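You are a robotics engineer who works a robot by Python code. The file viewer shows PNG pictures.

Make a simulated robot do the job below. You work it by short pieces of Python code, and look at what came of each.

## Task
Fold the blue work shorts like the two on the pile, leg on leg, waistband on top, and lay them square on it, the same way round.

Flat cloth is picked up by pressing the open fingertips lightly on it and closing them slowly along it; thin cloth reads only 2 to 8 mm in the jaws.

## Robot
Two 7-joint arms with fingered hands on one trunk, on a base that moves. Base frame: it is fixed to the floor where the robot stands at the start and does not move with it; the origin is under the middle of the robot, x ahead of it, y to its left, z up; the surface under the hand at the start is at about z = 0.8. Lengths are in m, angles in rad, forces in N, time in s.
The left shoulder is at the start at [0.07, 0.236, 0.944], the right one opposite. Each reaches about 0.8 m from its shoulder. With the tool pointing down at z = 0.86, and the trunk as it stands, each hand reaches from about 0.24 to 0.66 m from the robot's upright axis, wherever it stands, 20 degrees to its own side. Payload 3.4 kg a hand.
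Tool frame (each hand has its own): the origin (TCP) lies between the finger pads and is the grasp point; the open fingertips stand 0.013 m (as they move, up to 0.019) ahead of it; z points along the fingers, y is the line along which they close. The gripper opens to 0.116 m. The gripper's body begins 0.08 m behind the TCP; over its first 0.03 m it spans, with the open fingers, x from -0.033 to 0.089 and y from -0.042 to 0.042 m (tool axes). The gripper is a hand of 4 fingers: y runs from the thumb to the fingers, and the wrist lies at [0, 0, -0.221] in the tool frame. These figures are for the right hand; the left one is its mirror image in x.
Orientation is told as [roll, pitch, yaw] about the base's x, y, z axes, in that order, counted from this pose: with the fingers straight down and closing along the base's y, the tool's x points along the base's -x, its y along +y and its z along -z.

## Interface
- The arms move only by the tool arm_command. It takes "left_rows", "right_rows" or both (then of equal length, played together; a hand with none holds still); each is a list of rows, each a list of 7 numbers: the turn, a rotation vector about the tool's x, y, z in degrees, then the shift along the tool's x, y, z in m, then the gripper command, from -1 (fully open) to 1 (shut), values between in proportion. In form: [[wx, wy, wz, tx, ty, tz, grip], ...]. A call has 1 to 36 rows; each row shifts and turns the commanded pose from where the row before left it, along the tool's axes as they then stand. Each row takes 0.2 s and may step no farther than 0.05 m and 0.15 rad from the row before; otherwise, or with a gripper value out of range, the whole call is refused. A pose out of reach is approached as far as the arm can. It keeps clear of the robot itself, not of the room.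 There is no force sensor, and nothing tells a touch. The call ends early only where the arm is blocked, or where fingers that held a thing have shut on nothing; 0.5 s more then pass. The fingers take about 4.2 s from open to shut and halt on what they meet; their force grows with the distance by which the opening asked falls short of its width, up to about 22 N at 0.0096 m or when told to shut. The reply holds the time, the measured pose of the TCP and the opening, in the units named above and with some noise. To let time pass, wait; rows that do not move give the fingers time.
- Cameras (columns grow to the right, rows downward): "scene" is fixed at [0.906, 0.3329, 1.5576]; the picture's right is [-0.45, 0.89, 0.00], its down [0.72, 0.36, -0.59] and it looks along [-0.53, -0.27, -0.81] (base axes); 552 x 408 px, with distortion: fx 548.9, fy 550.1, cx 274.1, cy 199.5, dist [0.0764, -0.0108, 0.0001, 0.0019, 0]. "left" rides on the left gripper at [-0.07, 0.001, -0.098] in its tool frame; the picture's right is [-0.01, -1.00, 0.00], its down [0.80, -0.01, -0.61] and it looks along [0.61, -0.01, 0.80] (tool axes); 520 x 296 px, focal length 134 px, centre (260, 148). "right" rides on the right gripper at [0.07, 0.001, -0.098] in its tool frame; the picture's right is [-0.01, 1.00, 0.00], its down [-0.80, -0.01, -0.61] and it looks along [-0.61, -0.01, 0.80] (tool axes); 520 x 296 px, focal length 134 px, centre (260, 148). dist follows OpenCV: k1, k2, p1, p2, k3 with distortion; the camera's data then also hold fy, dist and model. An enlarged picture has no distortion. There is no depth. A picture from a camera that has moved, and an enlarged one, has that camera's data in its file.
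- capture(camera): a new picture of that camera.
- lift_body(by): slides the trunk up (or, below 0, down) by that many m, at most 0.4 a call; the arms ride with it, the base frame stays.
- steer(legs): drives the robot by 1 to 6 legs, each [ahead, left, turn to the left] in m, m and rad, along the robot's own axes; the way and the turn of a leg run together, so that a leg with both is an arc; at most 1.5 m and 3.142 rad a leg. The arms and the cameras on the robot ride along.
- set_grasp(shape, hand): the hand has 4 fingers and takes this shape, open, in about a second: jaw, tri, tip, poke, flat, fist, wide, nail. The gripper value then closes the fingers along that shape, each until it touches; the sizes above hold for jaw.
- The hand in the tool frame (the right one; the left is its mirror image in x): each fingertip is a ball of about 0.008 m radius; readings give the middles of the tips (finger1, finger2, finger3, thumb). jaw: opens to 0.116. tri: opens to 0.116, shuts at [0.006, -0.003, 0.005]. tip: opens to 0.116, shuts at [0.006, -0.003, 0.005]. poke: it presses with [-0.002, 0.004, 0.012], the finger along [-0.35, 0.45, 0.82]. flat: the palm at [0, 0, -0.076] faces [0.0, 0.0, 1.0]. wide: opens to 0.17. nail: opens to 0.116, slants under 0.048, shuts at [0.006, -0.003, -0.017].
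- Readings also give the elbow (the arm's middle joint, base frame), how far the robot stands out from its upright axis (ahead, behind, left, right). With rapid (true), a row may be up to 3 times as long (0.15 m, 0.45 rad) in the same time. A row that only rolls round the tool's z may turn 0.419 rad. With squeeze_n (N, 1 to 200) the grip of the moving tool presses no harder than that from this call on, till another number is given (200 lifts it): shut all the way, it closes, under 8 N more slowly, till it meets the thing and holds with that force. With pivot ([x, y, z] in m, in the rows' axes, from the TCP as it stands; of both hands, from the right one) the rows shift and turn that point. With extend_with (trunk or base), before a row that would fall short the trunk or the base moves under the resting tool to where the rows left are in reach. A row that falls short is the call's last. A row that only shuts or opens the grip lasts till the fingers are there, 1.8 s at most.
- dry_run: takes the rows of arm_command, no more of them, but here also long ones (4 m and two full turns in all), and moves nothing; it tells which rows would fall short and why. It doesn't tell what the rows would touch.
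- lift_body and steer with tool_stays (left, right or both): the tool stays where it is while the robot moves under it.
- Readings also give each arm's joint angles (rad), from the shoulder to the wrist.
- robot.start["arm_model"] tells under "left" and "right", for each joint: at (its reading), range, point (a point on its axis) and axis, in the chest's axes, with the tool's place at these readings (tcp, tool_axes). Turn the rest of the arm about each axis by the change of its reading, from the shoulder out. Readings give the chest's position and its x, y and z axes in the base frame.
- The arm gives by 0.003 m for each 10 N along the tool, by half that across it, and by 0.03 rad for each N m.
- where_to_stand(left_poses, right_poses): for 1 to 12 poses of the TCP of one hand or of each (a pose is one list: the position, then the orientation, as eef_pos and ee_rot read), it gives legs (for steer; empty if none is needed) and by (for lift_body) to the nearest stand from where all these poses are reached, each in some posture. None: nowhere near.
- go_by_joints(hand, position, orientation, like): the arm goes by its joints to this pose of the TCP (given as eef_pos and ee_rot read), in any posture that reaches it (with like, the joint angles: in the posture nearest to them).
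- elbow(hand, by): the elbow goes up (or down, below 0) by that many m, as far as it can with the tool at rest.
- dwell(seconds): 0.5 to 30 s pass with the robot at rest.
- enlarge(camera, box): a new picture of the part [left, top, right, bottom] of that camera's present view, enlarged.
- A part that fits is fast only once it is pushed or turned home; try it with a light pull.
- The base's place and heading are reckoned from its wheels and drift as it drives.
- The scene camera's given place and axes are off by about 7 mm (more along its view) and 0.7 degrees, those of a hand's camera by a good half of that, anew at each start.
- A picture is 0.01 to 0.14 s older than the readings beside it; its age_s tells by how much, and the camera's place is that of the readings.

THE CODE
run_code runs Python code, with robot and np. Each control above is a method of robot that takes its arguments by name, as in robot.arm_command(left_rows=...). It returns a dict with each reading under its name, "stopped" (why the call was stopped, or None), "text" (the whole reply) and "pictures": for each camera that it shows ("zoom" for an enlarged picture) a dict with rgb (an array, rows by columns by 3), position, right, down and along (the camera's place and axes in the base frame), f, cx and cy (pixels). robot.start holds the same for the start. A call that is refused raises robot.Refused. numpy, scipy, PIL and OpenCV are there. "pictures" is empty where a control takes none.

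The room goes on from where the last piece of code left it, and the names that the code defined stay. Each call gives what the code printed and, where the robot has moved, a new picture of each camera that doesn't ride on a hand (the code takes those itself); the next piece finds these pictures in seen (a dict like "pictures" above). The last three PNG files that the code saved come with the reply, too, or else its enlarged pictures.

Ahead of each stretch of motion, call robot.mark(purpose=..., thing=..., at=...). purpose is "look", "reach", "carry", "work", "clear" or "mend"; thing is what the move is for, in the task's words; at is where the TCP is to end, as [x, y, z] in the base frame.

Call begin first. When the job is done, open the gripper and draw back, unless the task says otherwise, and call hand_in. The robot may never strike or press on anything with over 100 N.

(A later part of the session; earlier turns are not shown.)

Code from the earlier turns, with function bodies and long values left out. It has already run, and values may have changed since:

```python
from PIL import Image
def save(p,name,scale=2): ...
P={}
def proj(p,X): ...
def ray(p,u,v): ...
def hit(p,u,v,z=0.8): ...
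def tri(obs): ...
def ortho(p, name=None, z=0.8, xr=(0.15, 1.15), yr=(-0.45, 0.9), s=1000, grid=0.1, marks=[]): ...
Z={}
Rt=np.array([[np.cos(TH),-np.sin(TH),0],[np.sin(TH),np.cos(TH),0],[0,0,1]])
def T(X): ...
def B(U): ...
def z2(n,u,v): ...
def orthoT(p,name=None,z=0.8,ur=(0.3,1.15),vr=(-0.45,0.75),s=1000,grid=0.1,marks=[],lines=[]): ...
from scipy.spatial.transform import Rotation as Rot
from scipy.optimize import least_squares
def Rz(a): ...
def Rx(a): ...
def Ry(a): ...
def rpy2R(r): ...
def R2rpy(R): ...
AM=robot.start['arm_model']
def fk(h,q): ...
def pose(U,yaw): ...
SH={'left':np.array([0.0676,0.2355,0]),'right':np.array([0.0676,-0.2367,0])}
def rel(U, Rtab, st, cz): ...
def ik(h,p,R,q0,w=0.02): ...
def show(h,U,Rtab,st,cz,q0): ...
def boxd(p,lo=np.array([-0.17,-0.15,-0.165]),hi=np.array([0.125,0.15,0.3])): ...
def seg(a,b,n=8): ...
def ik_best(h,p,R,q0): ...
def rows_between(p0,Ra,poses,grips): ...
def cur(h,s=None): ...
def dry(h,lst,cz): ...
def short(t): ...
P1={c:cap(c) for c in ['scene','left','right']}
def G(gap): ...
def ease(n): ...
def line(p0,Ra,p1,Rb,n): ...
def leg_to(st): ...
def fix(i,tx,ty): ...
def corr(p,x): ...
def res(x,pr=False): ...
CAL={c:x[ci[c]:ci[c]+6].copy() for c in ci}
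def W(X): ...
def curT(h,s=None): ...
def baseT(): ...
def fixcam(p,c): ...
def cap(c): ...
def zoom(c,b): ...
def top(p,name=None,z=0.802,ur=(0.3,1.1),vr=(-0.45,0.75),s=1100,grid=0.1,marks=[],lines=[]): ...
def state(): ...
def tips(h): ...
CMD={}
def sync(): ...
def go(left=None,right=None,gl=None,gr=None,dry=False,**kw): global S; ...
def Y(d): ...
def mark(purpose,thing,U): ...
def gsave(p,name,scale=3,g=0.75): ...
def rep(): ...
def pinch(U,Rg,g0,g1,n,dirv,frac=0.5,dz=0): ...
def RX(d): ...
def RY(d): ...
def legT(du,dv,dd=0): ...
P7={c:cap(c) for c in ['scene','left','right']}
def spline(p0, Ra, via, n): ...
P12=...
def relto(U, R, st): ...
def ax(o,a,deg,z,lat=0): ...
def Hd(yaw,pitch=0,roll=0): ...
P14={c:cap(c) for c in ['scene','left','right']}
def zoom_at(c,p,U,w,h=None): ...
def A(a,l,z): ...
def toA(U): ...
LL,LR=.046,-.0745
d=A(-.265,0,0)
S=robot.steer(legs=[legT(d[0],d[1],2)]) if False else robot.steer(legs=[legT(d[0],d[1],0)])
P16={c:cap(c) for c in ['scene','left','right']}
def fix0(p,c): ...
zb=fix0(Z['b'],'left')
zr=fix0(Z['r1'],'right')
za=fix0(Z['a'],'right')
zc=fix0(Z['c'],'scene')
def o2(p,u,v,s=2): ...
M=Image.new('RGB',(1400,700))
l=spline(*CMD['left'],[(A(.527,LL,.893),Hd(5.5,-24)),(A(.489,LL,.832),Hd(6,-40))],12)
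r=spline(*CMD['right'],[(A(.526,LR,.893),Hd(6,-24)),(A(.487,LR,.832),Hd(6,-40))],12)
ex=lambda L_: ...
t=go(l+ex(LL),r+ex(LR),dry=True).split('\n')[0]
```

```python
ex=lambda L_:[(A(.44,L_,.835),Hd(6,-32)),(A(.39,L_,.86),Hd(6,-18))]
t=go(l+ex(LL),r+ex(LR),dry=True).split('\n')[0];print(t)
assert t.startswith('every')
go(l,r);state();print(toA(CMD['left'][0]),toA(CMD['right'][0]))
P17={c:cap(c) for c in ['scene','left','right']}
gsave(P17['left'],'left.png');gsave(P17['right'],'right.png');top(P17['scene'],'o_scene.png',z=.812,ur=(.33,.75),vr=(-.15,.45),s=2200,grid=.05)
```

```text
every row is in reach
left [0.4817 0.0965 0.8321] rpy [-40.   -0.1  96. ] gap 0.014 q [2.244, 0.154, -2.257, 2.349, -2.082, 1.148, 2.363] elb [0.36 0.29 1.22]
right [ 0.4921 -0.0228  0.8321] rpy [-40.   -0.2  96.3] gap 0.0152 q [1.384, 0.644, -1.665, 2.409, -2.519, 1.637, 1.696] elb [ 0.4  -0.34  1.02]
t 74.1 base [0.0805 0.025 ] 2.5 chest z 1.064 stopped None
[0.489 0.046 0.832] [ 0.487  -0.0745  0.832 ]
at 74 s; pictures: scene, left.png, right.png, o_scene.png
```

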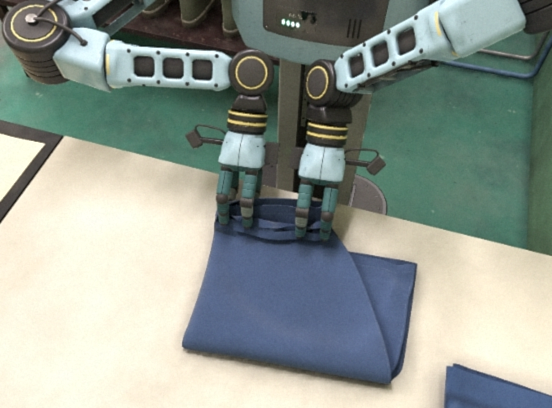

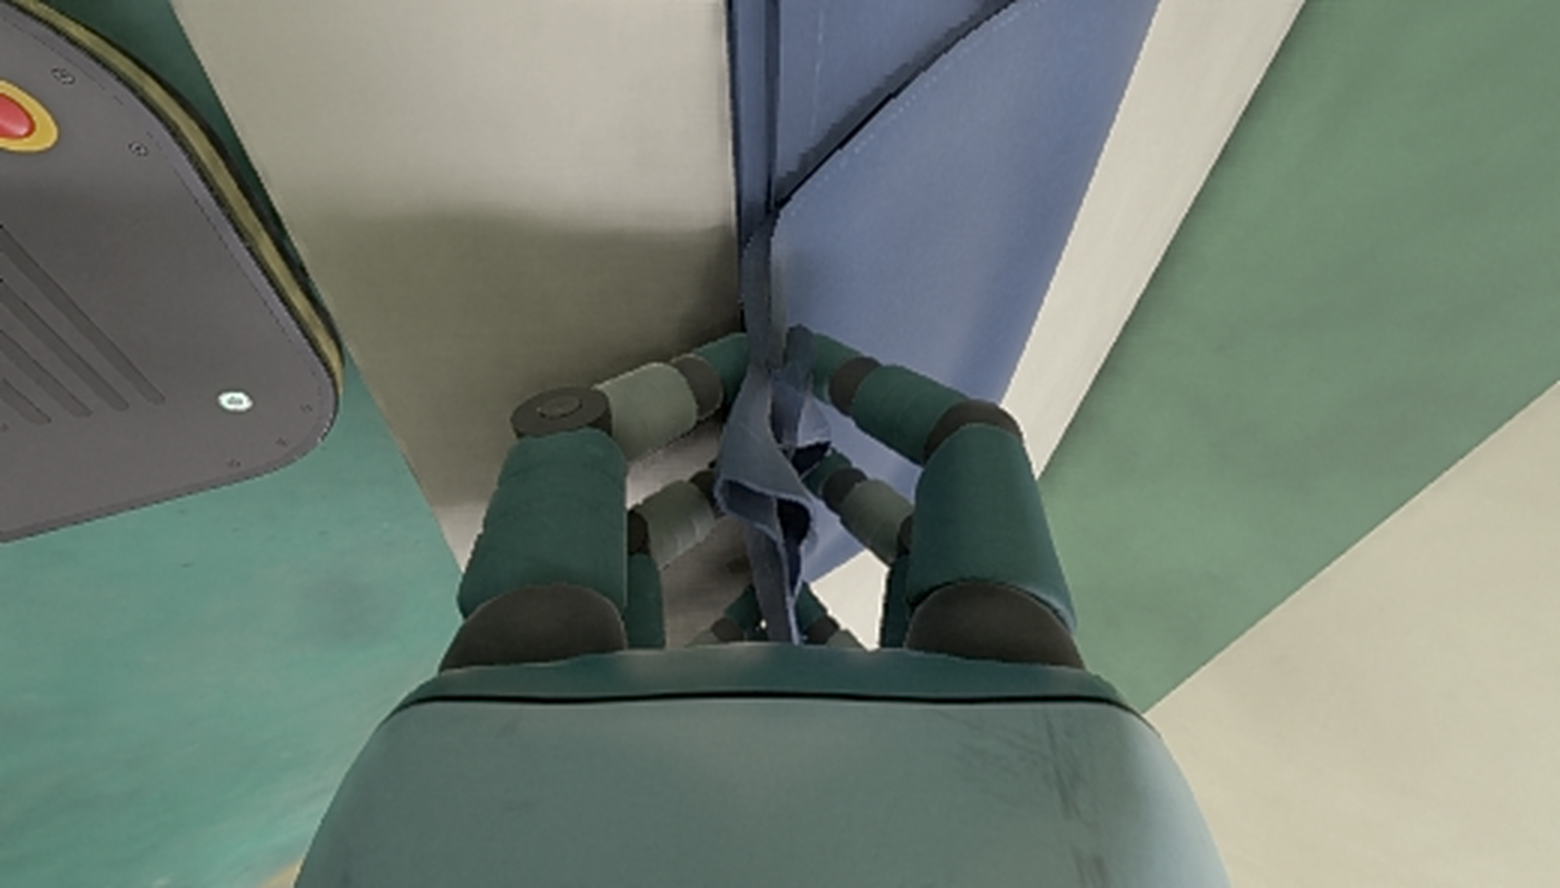

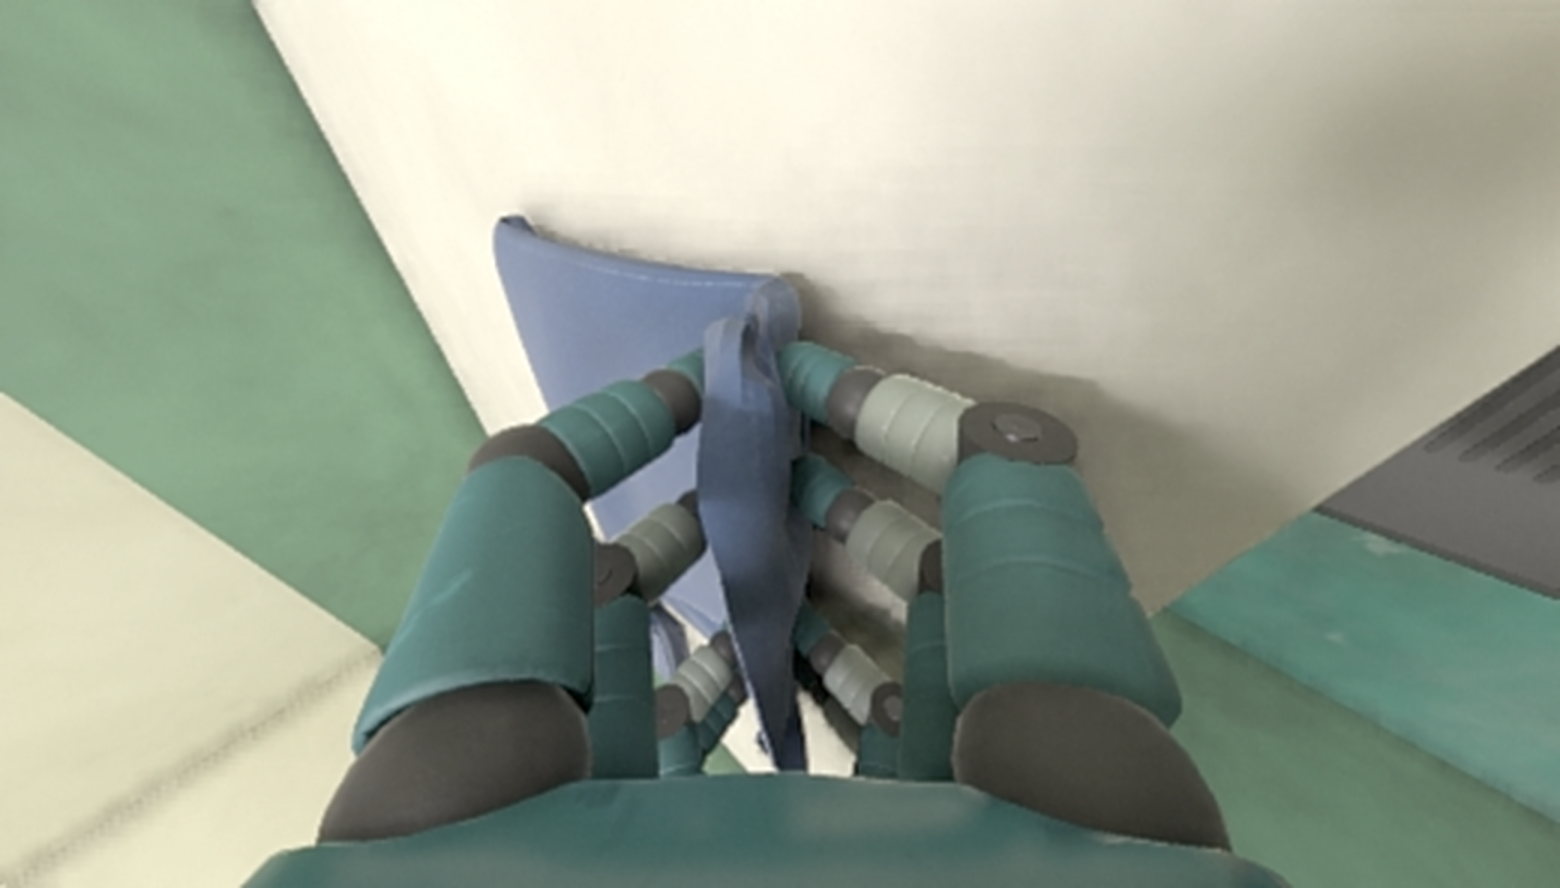

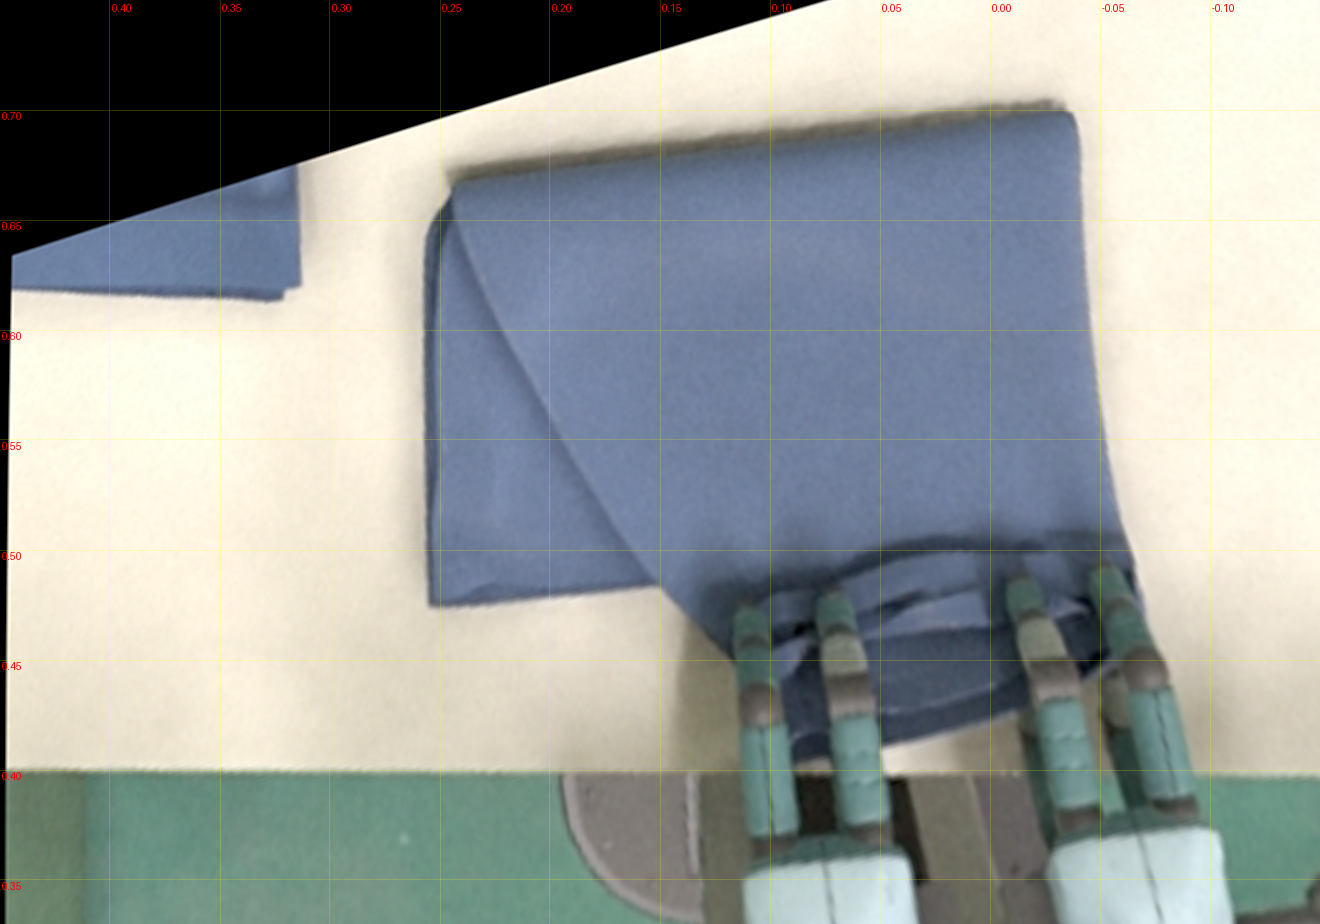

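```python
gsave(zoom('scene',[205,165,355,275]),'z1.png',2,g=.55)
gsave(zoom('left',[215,100,305,215]),'z2.png',2,g=.55)
gsave(zoom('right',[205,85,315,235]),'z3.png',2,g=.55)
```

```text
at 74 s; pictures: z1.png, z2.png, z3.png
```

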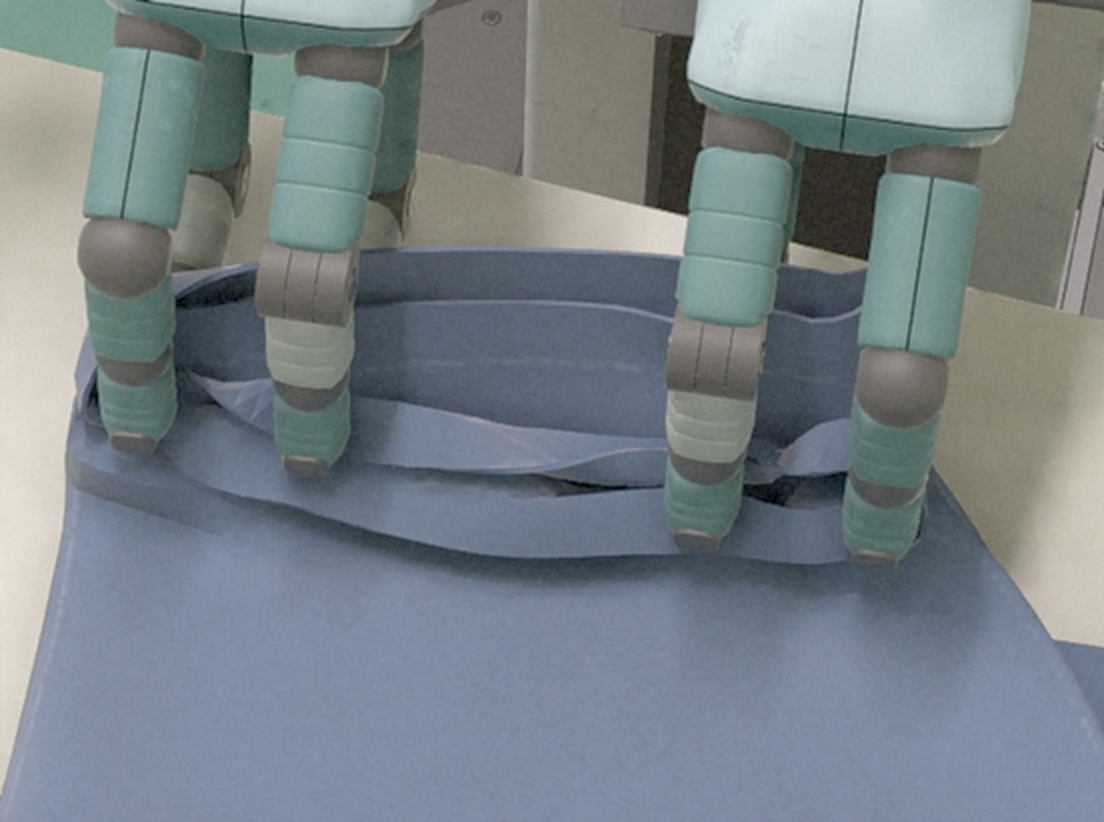

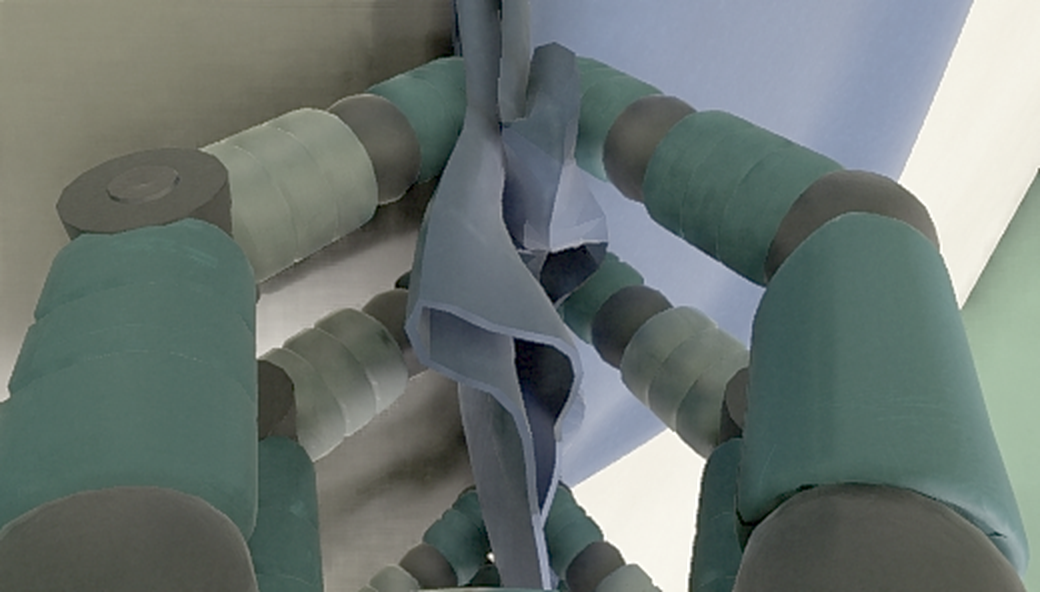

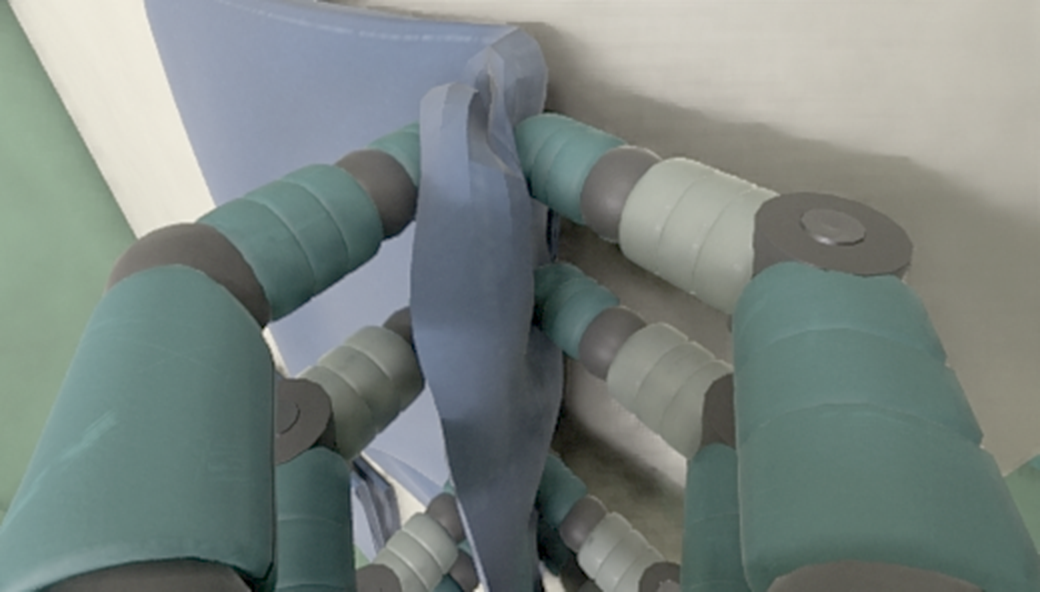

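```python
n=8
l=line(*CMD['left'],A(.504,LL,.836),Hd(6,-18),n);r=line(*CMD['right'],A(.503,LR,.836),Hd(6,-18),n)
gs=[G(g) for g in np.linspace(.014,.048,n)]
go(l,r,gs,gs);state();print(toA(tips('left').T).T,toA(tips('right').T).T)
gsave(zoom('scene',[205,165,355,275]),'z1.png',2,g=.55)
gsave(zoom('left',[180,70,340,215]),'z2.png',2,g=.55)
gsave(zoom('right',[180,70,340,215]),'z3.png',2,g=.55)
```

```text
left [0.4972 0.0997 0.8356] rpy [-17.9   0.   96. ] gap 0.0472 q [2.218, 0.33, -2.218, 2.108, -1.546, 0.977, 1.723] elb [0.36 0.34 1.21]
right [ 0.5083 -0.0218  0.8351] rpy [-18.   0.  96.] gap 0.0468 q [1.41, 0.611, -1.477, 2.126, -1.997, 1.599, 1.428] elb [ 0.4  -0.33  1.03]
t 77.0 base [0.0805 0.025 ] 2.5 chest z 1.0643 stopped None
[[0.4762 0.0661 0.8209]
 [0.4759 0.0288 0.8211]
 [0.5367 0.0277 0.8405]
 [0.5364 0.0649 0.8413]] [[ 0.4746 -0.0942  0.8206]
 [ 0.474  -0.0555  0.8214]
 [ 0.5354 -0.0557  0.841 ]
 [ 0.5352 -0.094   0.8411]]
at 77 s; pictures: scene, z1.png, z2.png, z3.png
```

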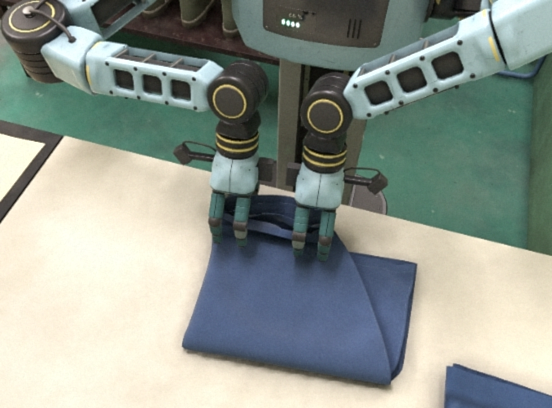

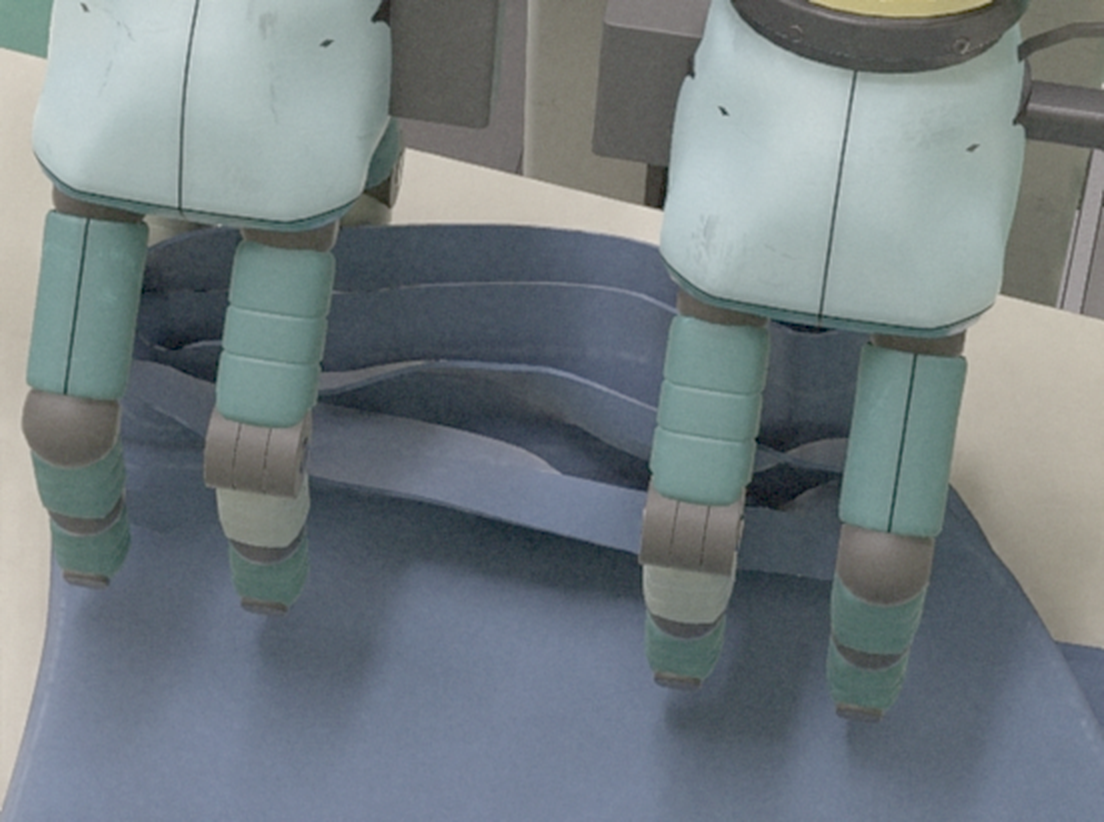

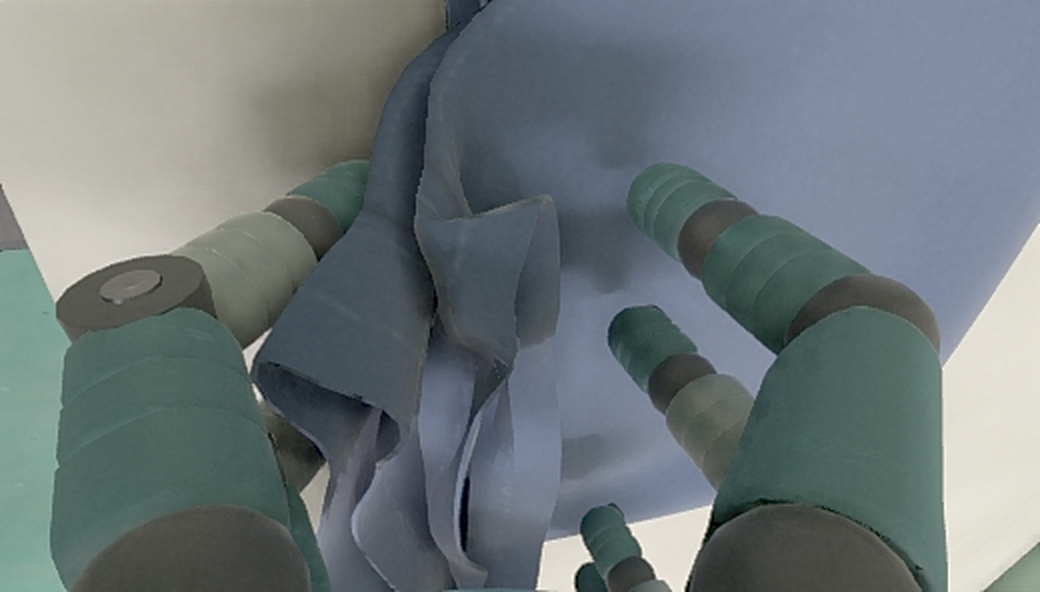

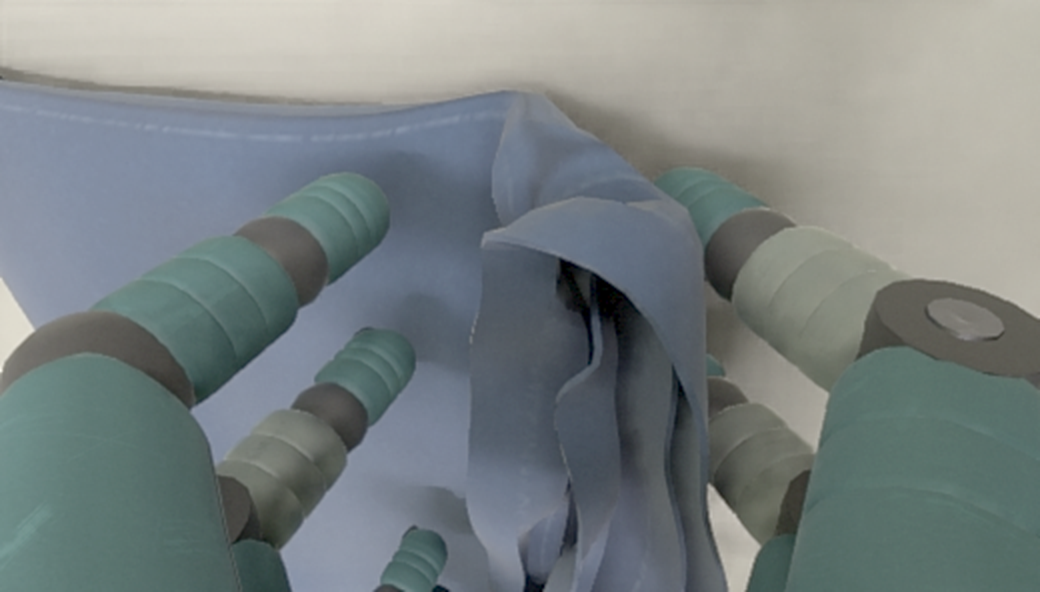

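```python
def wd(L_): return [(A(.475,L_,.833),Hd(6,-12)),(A(.44,L_,.831),Hd(6,-10)),(A(.405,L_,.827),Hd(6,-6))]
l=spline(*CMD['left'],wd(LL),14);r=spline(*CMD['right'],wd(LR),14)
t=go(l,r,dry=True).split('\n')[0];print(t)
assert t.startswith('every')
go(l,r);state();print(toA(tips('left').T).T,toA(tips('right').T).T)
gsave(zoom('left',[200,40,400,215]),'z2.png',2,g=.55)
gsave(zoom('right',[120,40,320,215]),'z3.png',2,g=.55)
top(cap('scene'),'o_scene.png',z=.812,ur=(.33,.75),vr=(-.15,.45),s=2200,grid=.05)
```

```text
every row is in reach
left [0.3986 0.0895 0.8263] rpy [-6.  0. 96.] gap 0.0474 q [2.215, 0.349, -2.14, 2.279, -1.377, 0.991, 1.785] elb [0.36 0.34 1.21]
right [ 0.4114 -0.0319  0.8265] rpy [-6.2 -0.1 96. ] gap 0.047 q [1.377, 0.639, -1.463, 2.314, -1.803, 1.672, 1.59] elb [ 0.4  -0.34  1.02]
t 80.3 base [0.0805 0.025 ] 2.5 chest z 1.0634 stopped None
[[0.3746 0.0662 0.8178]
 [0.3744 0.0289 0.8181]
 [0.4378 0.0278 0.8246]
 [0.4377 0.065  0.8254]] [[ 0.3748 -0.0941  0.8182]
 [ 0.3743 -0.0554  0.8191]
 [ 0.4385 -0.0556  0.8258]
 [ 0.4383 -0.0939  0.8258]]
at 80 s; pictures: scene, z2.png, z3.png, o_scene.png
```

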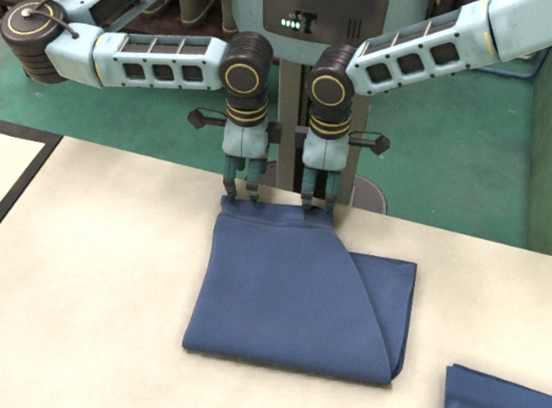

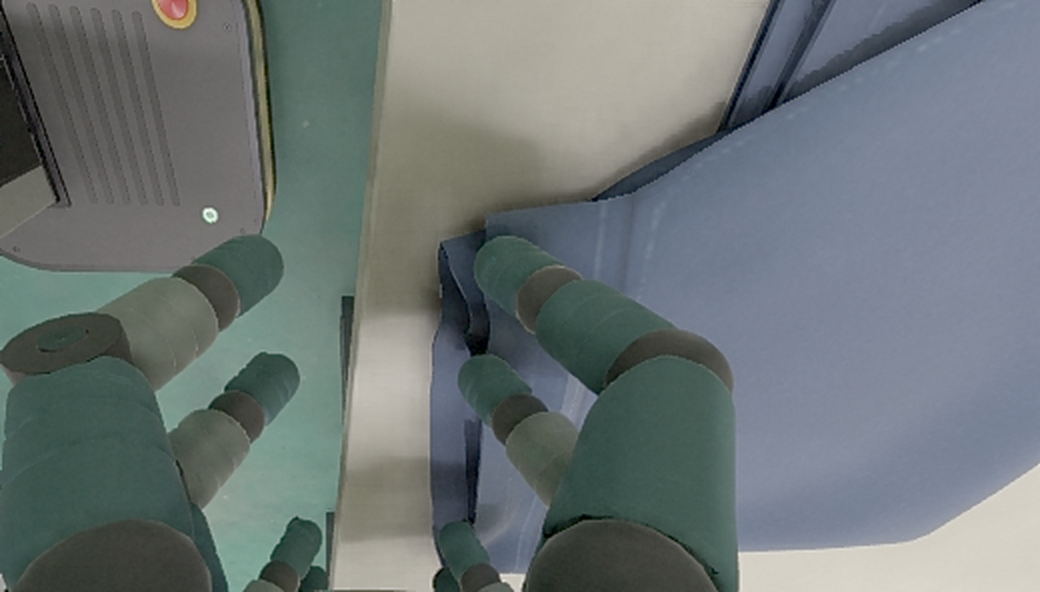

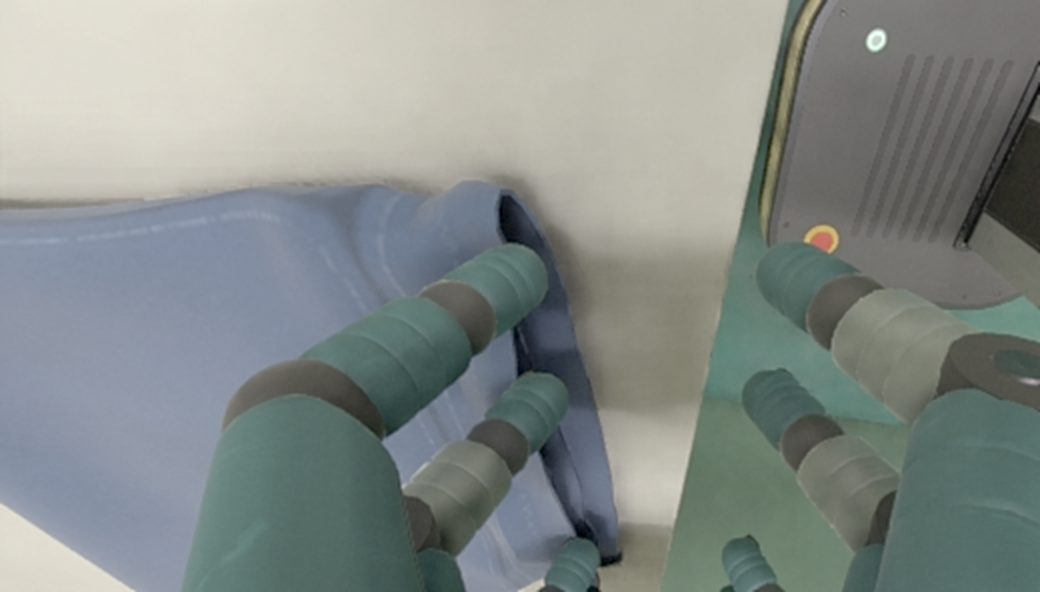

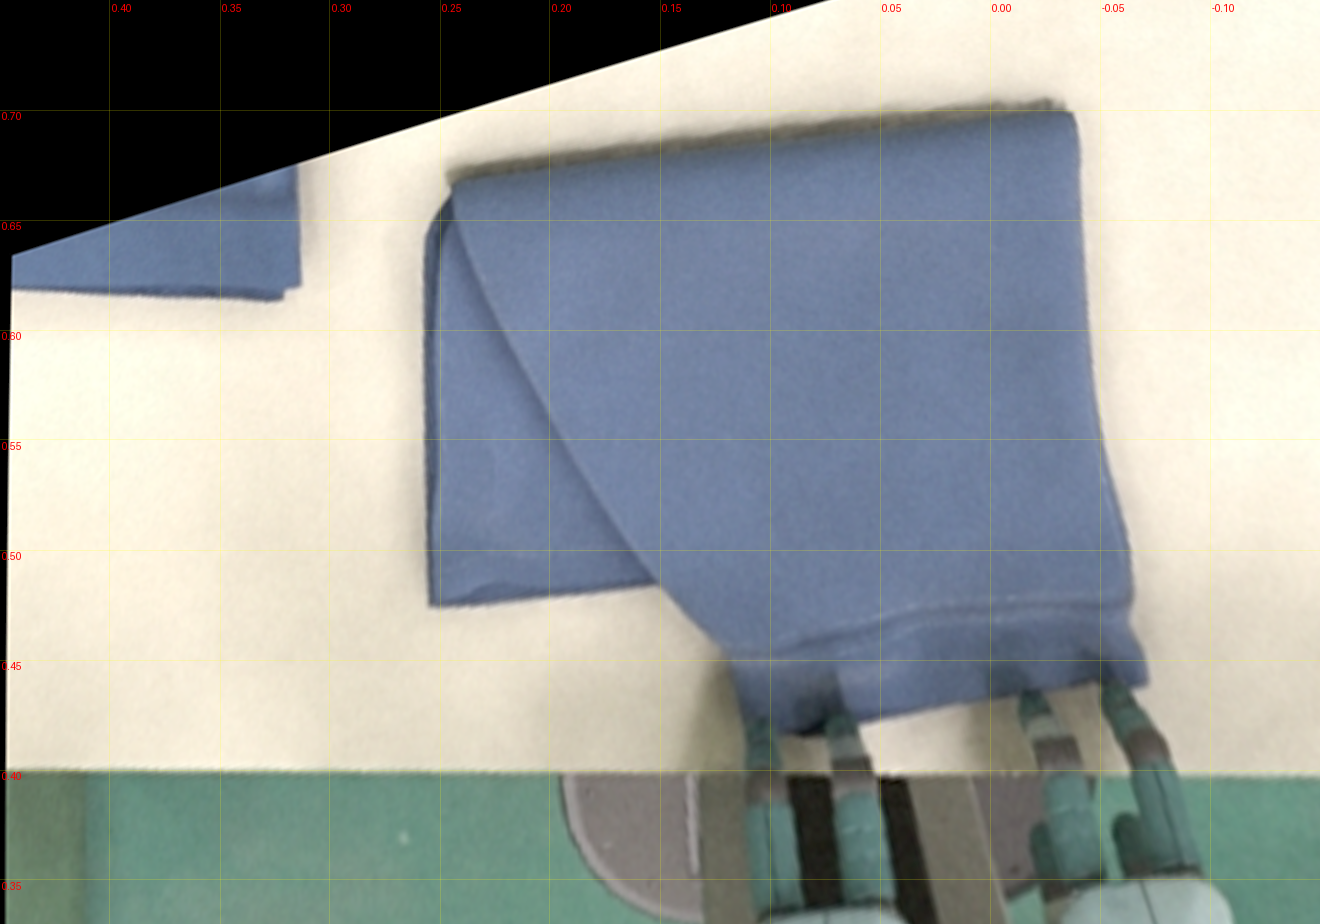

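```python
def ik_j3(h,p,R,q0,j3):
    rg=np.array(AM[h]['range'])
    def f(q):
        P_,R_,ps=fk(h,q)
        return np.r_[(P_-p)*50,Rot.from_matrix(R_@R.T).as_rotvec()*10,(q[2]-j3)*.5]
    s=least_squares(f,np.clip(q0,rg[:,0]+1e-3,rg[:,1]-1e-3),bounds=(rg[:,0],rg[:,1]),max_nfev=60)
    P_,R_,ps=fk(h,s.x);return s.x,np.linalg.norm(P_-p),ps
qL0=np.array(S['left_joint angles']);qR0=np.array(S['right_joint angles'])
VL,VR=.535,.368
for st,cz in [((.37,.15,20),1.16),((.37,.18,15),1.16),((.37,.18,15),1.24),((.36,.2,12),1.2)]:
    st=(st[0],st[1],np.radians(st[2]));print(st,cz)
    for u,z,pt in [(.58,1.07,0),(.68,.97,0),(.78,.90,0),(.87,.86,0),(.90,.87,0)]:
        o=''
        for j3 in (-2.1,-2.45):
            p,R=rel([u,VL,z],Hd(0,pt),st,cz);q,e,ps=ik_j3('left',p,R,qL0,j3)
            el=Rz(st[2])@ps[3]+[st[0],st[1],cz];o+=' | e%.3f elb %s j1 %.2f j3 %.2f j6 %.2f'%(e,el.round(2),q[0],q[2],q[5])
        p2,R2=rel([u,VR,z],Hd(0,pt),st,cz);q2,e2,m2,c2,_=ik_best('right',p2,R2,qR0)
        print('  ',u,z,o,'|| dL %.3f dR %.3f eR %.3f m %.2f'%(np.linalg.norm(p-.221*R[:,2]-SH['left']),np.linalg.norm(p2-.221*R2[:,2]-SH['right']),e2,m2))
print(S['stands out'],S['left_elbow'],S['robot x, y, heading'])
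```

```text
(0.37, 0.15, np.float64(0.3490658503988659)) 1.16
   0.58 1.07  | e0.000 elb [0.31 0.66 1.21] j1 2.54 j3 -2.10 j6 1.79 | e0.000 elb [0.31 0.65 1.24] j1 2.86 j3 -2.45 j6 1.72 || dL 0.297 dR 0.442 eR 0.000 m 0.25
   0.68 0.97  | e0.000 elb [0.4  0.66 1.23] j1 2.12 j3 -2.10 j6 1.43 | e0.000 elb [0.41 0.64 1.27] j1 2.40 j3 -2.45 j6 1.26 || dL 0.357 dR 0.450 eR 0.000 m 0.25
   0.78 0.9  | e0.000 elb [0.5  0.62 1.21] j1 1.86 j3 -2.10 j6 1.25 | e0.000 elb [0.51 0.59 1.26] j1 2.08 j3 -2.45 j6 1.05 || dL 0.451 dR 0.496 eR 0.000 m 0.39
   0.87 0.86  | e0.000 elb [0.58 0.55 1.17] j1 1.66 j3 -2.10 j6 1.24 | e0.000 elb [0.59 0.53 1.2 ] j1 1.79 j3 -2.45 j6 1.11 || dL 0.542 dR 0.554 eR 0.000 m 0.31
   0.9 0.87  | e0.000 elb [0.6  0.51 1.15] j1 1.60 j3 -2.10 j6 1.32 | e0.000 elb [0.61 0.5  1.17] j1 1.68 j3 -2.45 j6 1.24 || dL 0.569 dR 0.572 eR 0.000 m 0.21
(0.37, 0.18, np.float64(0.2617993877991494)) 1.16
   0.58 1.07  | e0.000 elb [0.34 0.7  1.19] j1 2.61 j3 -2.10 j6 1.86 | e0.000 elb [0.33 0.69 1.2 ] j1 2.95 j3 -2.45 j6 1.82 || dL 0.268 dR 0.428 eR 0.000 m 0.25
   0.68 0.97  | e0.000 elb [0.42 0.69 1.22] j1 2.15 j3 -2.10 j6 1.47 | e0.000 elb [0.42 0.68 1.26] j1 2.45 j3 -2.45 j6 1.32 || dL 0.326 dR 0.440 eR 0.000 m 0.26
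   0.78 0.9  | e0.000 elb [0.51 0.66 1.21] j1 1.89 j3 -2.10 j6 1.26 | e0.000 elb [0.53 0.63 1.26] j1 2.13 j3 -2.45 j6 1.06 || dL 0.422 dR 0.491 eR 0.000 m 0.38
   0.87 0.86  | e0.000 elb [0.59 0.6  1.18] j1 1.71 j3 -2.10 j6 1.21 | e0.000 elb [0.6  0.57 1.22] j1 1.87 j3 -2.45 j6 1.05 || dL 0.514 dR 0.552 eR 0.000 m 0.28
   0.9 0.87  | e0.000 elb [0.61 0.57 1.18] j1 1.68 j3 -2.10 j6 1.25 | e0.000 elb [0.62 0.55 1.2 ] j1 1.81 j3 -2.45 j6 1.13 || dL 0.541 dR 0.572 eR 0.000 m 0.17
(0.37, 0.18, np.float64(0.2617993877991494)) 1.24
   0.58 1.07  | e0.000 elb [0.33 0.7  1.24] j1 2.32 j3 -2.10 j6 1.72 | e0.000 elb [0.33 0.7  1.24] j1 2.67 j3 -2.45 j6 1.73 || dL 0.239 dR 0.411 eR 0.000 m 0.25
   0.68 0.97  | e0.000 elb [0.43 0.69 1.27] j1 1.90 j3 -2.10 j6 1.32 | e0.000 elb [0.44 0.68 1.31] j1 2.20 j3 -2.45 j6 1.16 || dL 0.329 dR 0.442 eR 0.000 m 0.36
   0.78 0.9  | e0.000 elb [0.53 0.65 1.25] j1 1.69 j3 -2.10 j6 1.12 | e0.000 elb [0.55 0.63 1.3 ] j1 1.92 j3 -2.45 j6 0.92 || dL 0.437 dR 0.504 eR 0.000 m 0.39
   0.87 0.86  | e0.000 elb [0.6  0.58 1.21] j1 1.53 j3 -2.10 j6 1.09 | e0.000 elb [0.61 0.56 1.25] j1 1.67 j3 -2.45 j6 0.95 || dL 0.532 dR 0.569 eR 0.000 m 0.18
   0.9 0.87  | e0.000 elb [0.62 0.55 1.21] j1 1.49 j3 -2.10 j6 1.15 | e0.000 elb [0.63 0.53 1.23] j1 1.60 j3 -2.45 j6 1.04 || dL 0.557 dR 0.587 eR 0.003 m 0.03
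(0.36, 0.2, np.float64(0.20943951023931956)) 1.2
   0.58 1.07  | e0.000 elb [0.35 0.72 1.21] j1 2.49 j3 -2.10 j6 1.80 | e0.000 elb [0.35 0.72 1.22] j1 2.84 j3 -2.45 j6 1.79 || dL 0.240 dR 0.410 eR 0.000 m 0.25
   0.68 0.97  | e0.000 elb [0.44 0.71 1.24] j1 2.03 j3 -2.10 j6 1.40 | e0.000 elb [0.44 0.7  1.28] j1 2.34 j3 -2.45 j6 1.26 || dL 0.316 dR 0.437 eR 0.000 m 0.30
   0.78 0.9  | e0.000 elb [0.53 0.67 1.23] j1 1.79 j3 -2.10 j6 1.20 | e0.000 elb [0.55 0.65 1.28] j1 2.04 j3 -2.45 j6 0.99 || dL 0.420 dR 0.498 eR 0.000 m 0.39
   0.87 0.86  | e0.000 elb [0.6  0.61 1.2 ] j1 1.63 j3 -2.10 j6 1.14 | e0.000 elb [0.61 0.58 1.24] j1 1.79 j3 -2.45 j6 0.98 || dL 0.515 dR 0.564 eR 0.000 m 0.20
   0.9 0.87  | e0.000 elb [0.62 0.58 1.2 ] j1 1.61 j3 -2.10 j6 1.19 | e0.000 elb [0.63 0.56 1.22] j1 1.74 j3 -2.45 j6 1.06 || dL 0.542 dR 0.584 eR 0.002 m 0.02
[0.39, 0.26, 0.38, 0.44] [0.276, 0.396, 1.211] [0.0699, 0.0282, 0.244]
at 80 s; pictures: none, as the robot has not moved
```

```python
VL,VR=.528,.362
def ev(st,cz,lst,j3=-2.25):
    st=(st[0],st[1],np.radians(st[2]));print(np.round(st,3),cz)
    for u,z,pt,ro in lst:
        p,R=rel([u,VL,z],Hd(0,pt),st,cz);q,e,ps=ik_j3('left',p,R,qL0,j3)
        el=Rz(st[2])@ps[3]+[st[0],st[1],cz]
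        p2,R2=rel([u,VR,z],Hd(0,pt,ro),st,cz);q2,e2,m2,c2,_=ik_best('right',p2,R2,qR0)
        print('  ',u,z,'L e%.3f elb %s j6 %.2f d %.3f'%(e,el.round(3),q[5],np.linalg.norm(p-.221*R[:,2]-SH['left'])),'| R d %.3f e %.3f m %.2f c %.2f'%(np.linalg.norm(p2-.221*R2[:,2]-SH['right']),e2,m2,c2),q2.round(2))
lst=[(.565,1.07,20,0),(.66,.97,18,0),(.76,.90,10,5),(.865,.86,0,12),(.90,.87,-5,15)]
ev((.375,.08,20),1.17,lst);ev((.375,.07,18),1.2,lst);ev((.375,.09,22),1.15,lst)
ev((.245,.12,20),1.15,[(.565,1.07,20,0),(.64,.925,12,0)]);ev((.375,.12,20),1.15,[(.77,.925,12,0),(.865,.86,0,0),(.9,.87,-5,5)])
# the wall, from where its foot line and the table's left edge were seen
p=fix0(P['left'],'left');print([hit(p,u/3,v/3,0) for u,v in [(668,385),(735,565)]],[hit(p,u/3,v/3,.799) for u,v in [(390,427),(0,15)]])
p=fix0(Z['f'],'right');print([hit(p,u/2,v/2,0) for u,v in [(878,90),(900,0)]])
```

```text
[0.375 0.08  0.349] 1.17
   0.565 1.07 L e0.000 elb [0.344 0.59  1.242] j6 1.99 d 0.365 | R d 0.508 e 0.000 m 0.10 c 0.16 [ 1.93 -0.3  -1.57  1.21 -0.88  1.5   1.86]
   0.66 0.97 L e0.000 elb [0.435 0.577 1.246] j6 1.63 d 0.423 | R d 0.525 e 0.000 m 0.16 c 0.20 [ 1.59 -0.24 -1.56  1.08 -1.24  1.55  1.67]
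   0.76 0.9 L e0.000 elb [0.513 0.545 1.224] j6 1.35 d 0.488 | R d 0.542 e 0.000 m 0.21 c 0.20 [ 1.44 -0.19 -1.56  0.92 -1.51  1.45  1.46]
   0.865 0.86 L e0.000 elb [0.579 0.488 1.179] j6 1.20 d 0.554 | R d 0.564 e 0.000 m 0.21 c 0.20 [ 1.37 -0.19 -1.56  0.67 -1.66  1.25  1.2 ]
   0.9 0.87 L e0.000 elb [0.592 0.468 1.169] j6 1.17 d 0.567 | R d 0.564 e 0.000 m 0.24 c 0.20 [ 1.37 -0.16 -1.53  0.66 -1.72  1.19  1.16]
[0.375 0.07  0.314] 1.2
   0.565 1.07 L e0.000 elb [0.343 0.585 1.244] j6 2.00 d 0.356 | R d 0.518 e 0.000 m 0.01 c 0.16 [ 1.84 -0.39 -1.57  1.13 -0.96  1.5   1.83]
   0.66 0.97 L e0.000 elb [0.437 0.574 1.258] j6 1.60 d 0.420 | R d 0.542 e 0.000 m 0.05 c 0.19 [ 1.51 -0.35 -1.57  0.93 -1.31  1.55  1.6 ]
   0.76 0.9 L e0.000 elb [0.518 0.541 1.237] j6 1.31 d 0.489 | R d 0.562 e 0.000 m 0.06 c 0.19 [ 1.37 -0.34 -1.57  0.7  -1.55  1.43  1.34]
   0.865 0.86 L e0.000 elb [0.585 0.482 1.193] j6 1.15 d 0.555 | R d 0.585 e 0.003 m 0.00 c 0.18 [ 1.31 -0.4  -1.57  0.33 -1.64  1.18  1.03]
   0.9 0.87 L e0.000 elb [0.598 0.462 1.184] j6 1.12 d 0.567 | R d 0.585 e 0.003 m 0.00 c 0.18 [ 1.33 -0.4  -1.57  0.27 -1.65  1.1   0.97]
[0.375 0.09  0.384] 1.15
   0.565 1.07 L e0.000 elb [0.344 0.592 1.246] j6 1.97 d 0.373 | R d 0.497 e 0.000 m 0.18 c 0.16 [ 1.98 -0.22 -1.56  1.29 -0.83  1.49  1.89]
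   0.66 0.97 L e0.000 elb [0.434 0.579 1.242] j6 1.64 d 0.427 | R d 0.509 e 0.000 m 0.25 c 0.21 [ 1.52 -0.15 -1.41  1.2  -1.36  1.65  1.76]
   0.76 0.9 L e0.000 elb [0.51  0.547 1.215] j6 1.38 d 0.490 | R d 0.524 e 0.000 m 0.33 c 0.21 [ 1.39 -0.07 -1.42  1.08 -1.63  1.55  1.53]
   0.865 0.86 L e0.000 elb [0.575 0.49  1.167] j6 1.23 d 0.555 | R d 0.545 e 0.000 m 0.37 c 0.22 [ 1.37 -0.03 -1.49  0.9  -1.72  1.31  1.3 ]
   0.9 0.87 L e0.000 elb [0.589 0.469 1.156] j6 1.21 d 0.569 | R d 0.546 e 0.000 m 0.40 c 0.22 [ 1.35 -0.   -1.42  0.89 -1.83  1.28  1.25]
[0.245 0.12  0.349] 1.15
   0.565 1.07 L e0.000 elb [0.34  0.574 1.289] j6 1.83 d 0.462 | R d 0.524 e 0.000 m 0.25 c 0.21 [ 1.79 -0.11 -1.43  1.09 -1.07  1.76  1.65]
   0.64 0.925 L e0.000 elb [0.397 0.567 1.229] j6 1.44 d 0.486 | R d 0.532 e 0.000 m 0.29 c 0.21 [ 1.41 -0.11 -1.36  1.02 -1.61  1.71  1.47]
[0.375 0.12  0.349] 1.15
   0.77 0.925 L e0.000 elb [0.527 0.567 1.229] j6 1.44 d 0.486 | R d 0.532 e 0.000 m 0.29 c 0.21 [ 1.41 -0.11 -1.36  1.02 -1.61  1.71  1.47]
   0.865 0.86 L e0.000 elb [0.577 0.528 1.181] j6 1.19 d 0.537 | R d 0.565 e 0.000 m 0.20 c 0.20 [ 1.42 -0.21 -1.57  0.66 -1.69  1.48  1.22]
   0.9 0.87 L e0.000 elb [0.588 0.512 1.176] j6 1.15 d 0.551 | R d 0.559 e 0.000 m 0.28 c 0.21 [ 1.4  -0.12 -1.46  0.74 -1.83  1.42  1.21]
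[array([-0.0173,  0.6839,  0.    ]), array([-1.0176,  0.709 ,  0.    ])] [array([0.388 , 0.6872, 0.799 ]), array([0.7214, 0.6856, 0.799 ])]
[array([0.425 , 0.7004, 0.    ]), array([0.3323, 0.6913, 0.    ])]
at 80 s; pictures: none, as the robot has not moved
```

```python
go([(A(.407,LL,.823),Hd(6,-3)),(A(.409,LL,.820),Hd(6,-1))],[(A(.408,LR,.823),Hd(6,-3)),(A(.411,LR,.820),Hd(6,-1))])
mark('clear','folded blue work shorts',A(.41,-.014,.94))
S=robot.lift_body(by=.12);sync();state()
st4=(.362,.095,np.radians(21))
PL,PR=.108,-.058
W_={}
for h,L_,V_ in [('left',PL,VL),('right',PR,VR)]:
    ro=lambda x:(x if h=='right' else 0)
    W_[h]=[relto(p,R,st4) for p,R in [(A(.67,L_,.93),Hd(6,10)),(A(.672,L_,.82),Hd(6,13)),(A(.66,L_,.82),Hd(6,18)),(A(.63,L_,1.0),Hd(6,14)),(A(.61,L_+.06,1.08),Hd(5,12)),([.57,V_,1.075],Hd(0,12)),
        ([.66,V_,.97],Hd(0,12)),([.76,V_,.9],Hd(0,8,ro(3))),([.865,V_,.86],Hd(0,-3,ro(6))),([.90,V_,.87],Hd(0,-12,ro(6))),([.88,V_,.95],Hd(0,-10,ro(6)))]]
print([t[:400] for t in go(W_['left'],W_['right'],dry=True).split('\n') if 'fingertips' not in t])
P18={c:cap(c) for c in ['scene','left','right']}
top(P18['scene'],'o_scene.png',z=.812,ur=(.33,.75),vr=(-.15,.45),s=2200,grid=.05);gsave(P18['left'],'left.png');gsave(P18['right'],'right.png')
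```

```text
left [0.4026 0.0894 0.9384] rpy [-0.9 -0.1 96. ] gap 0.0474 q [2.157, 0.368, -2.143, 2.204, -1.293, 1.011, 1.662] elb [0.36 0.35 1.32]
right [ 0.4165 -0.0317  0.9382] rpy [-1.   0.2 95.9] gap 0.047 q [1.37, 0.625, -1.466, 2.224, -1.73, 1.662, 1.524] elb [ 0.4  -0.33  1.14]
t 83.2 base [0.0805 0.025 ] 2.5 chest z 1.1825 stopped None
['right hand would fall short: row 4, 5 (row 4: joint 4 at its end (1 is at the shoulder); short by 0.081 m and 0.035 rad; another posture of the arm reaches the last pose; with extend_with the robot looks for a place from which the rows are in reach)']
at 83 s; pictures: scene, o_scene.png, left.png, right.png
```

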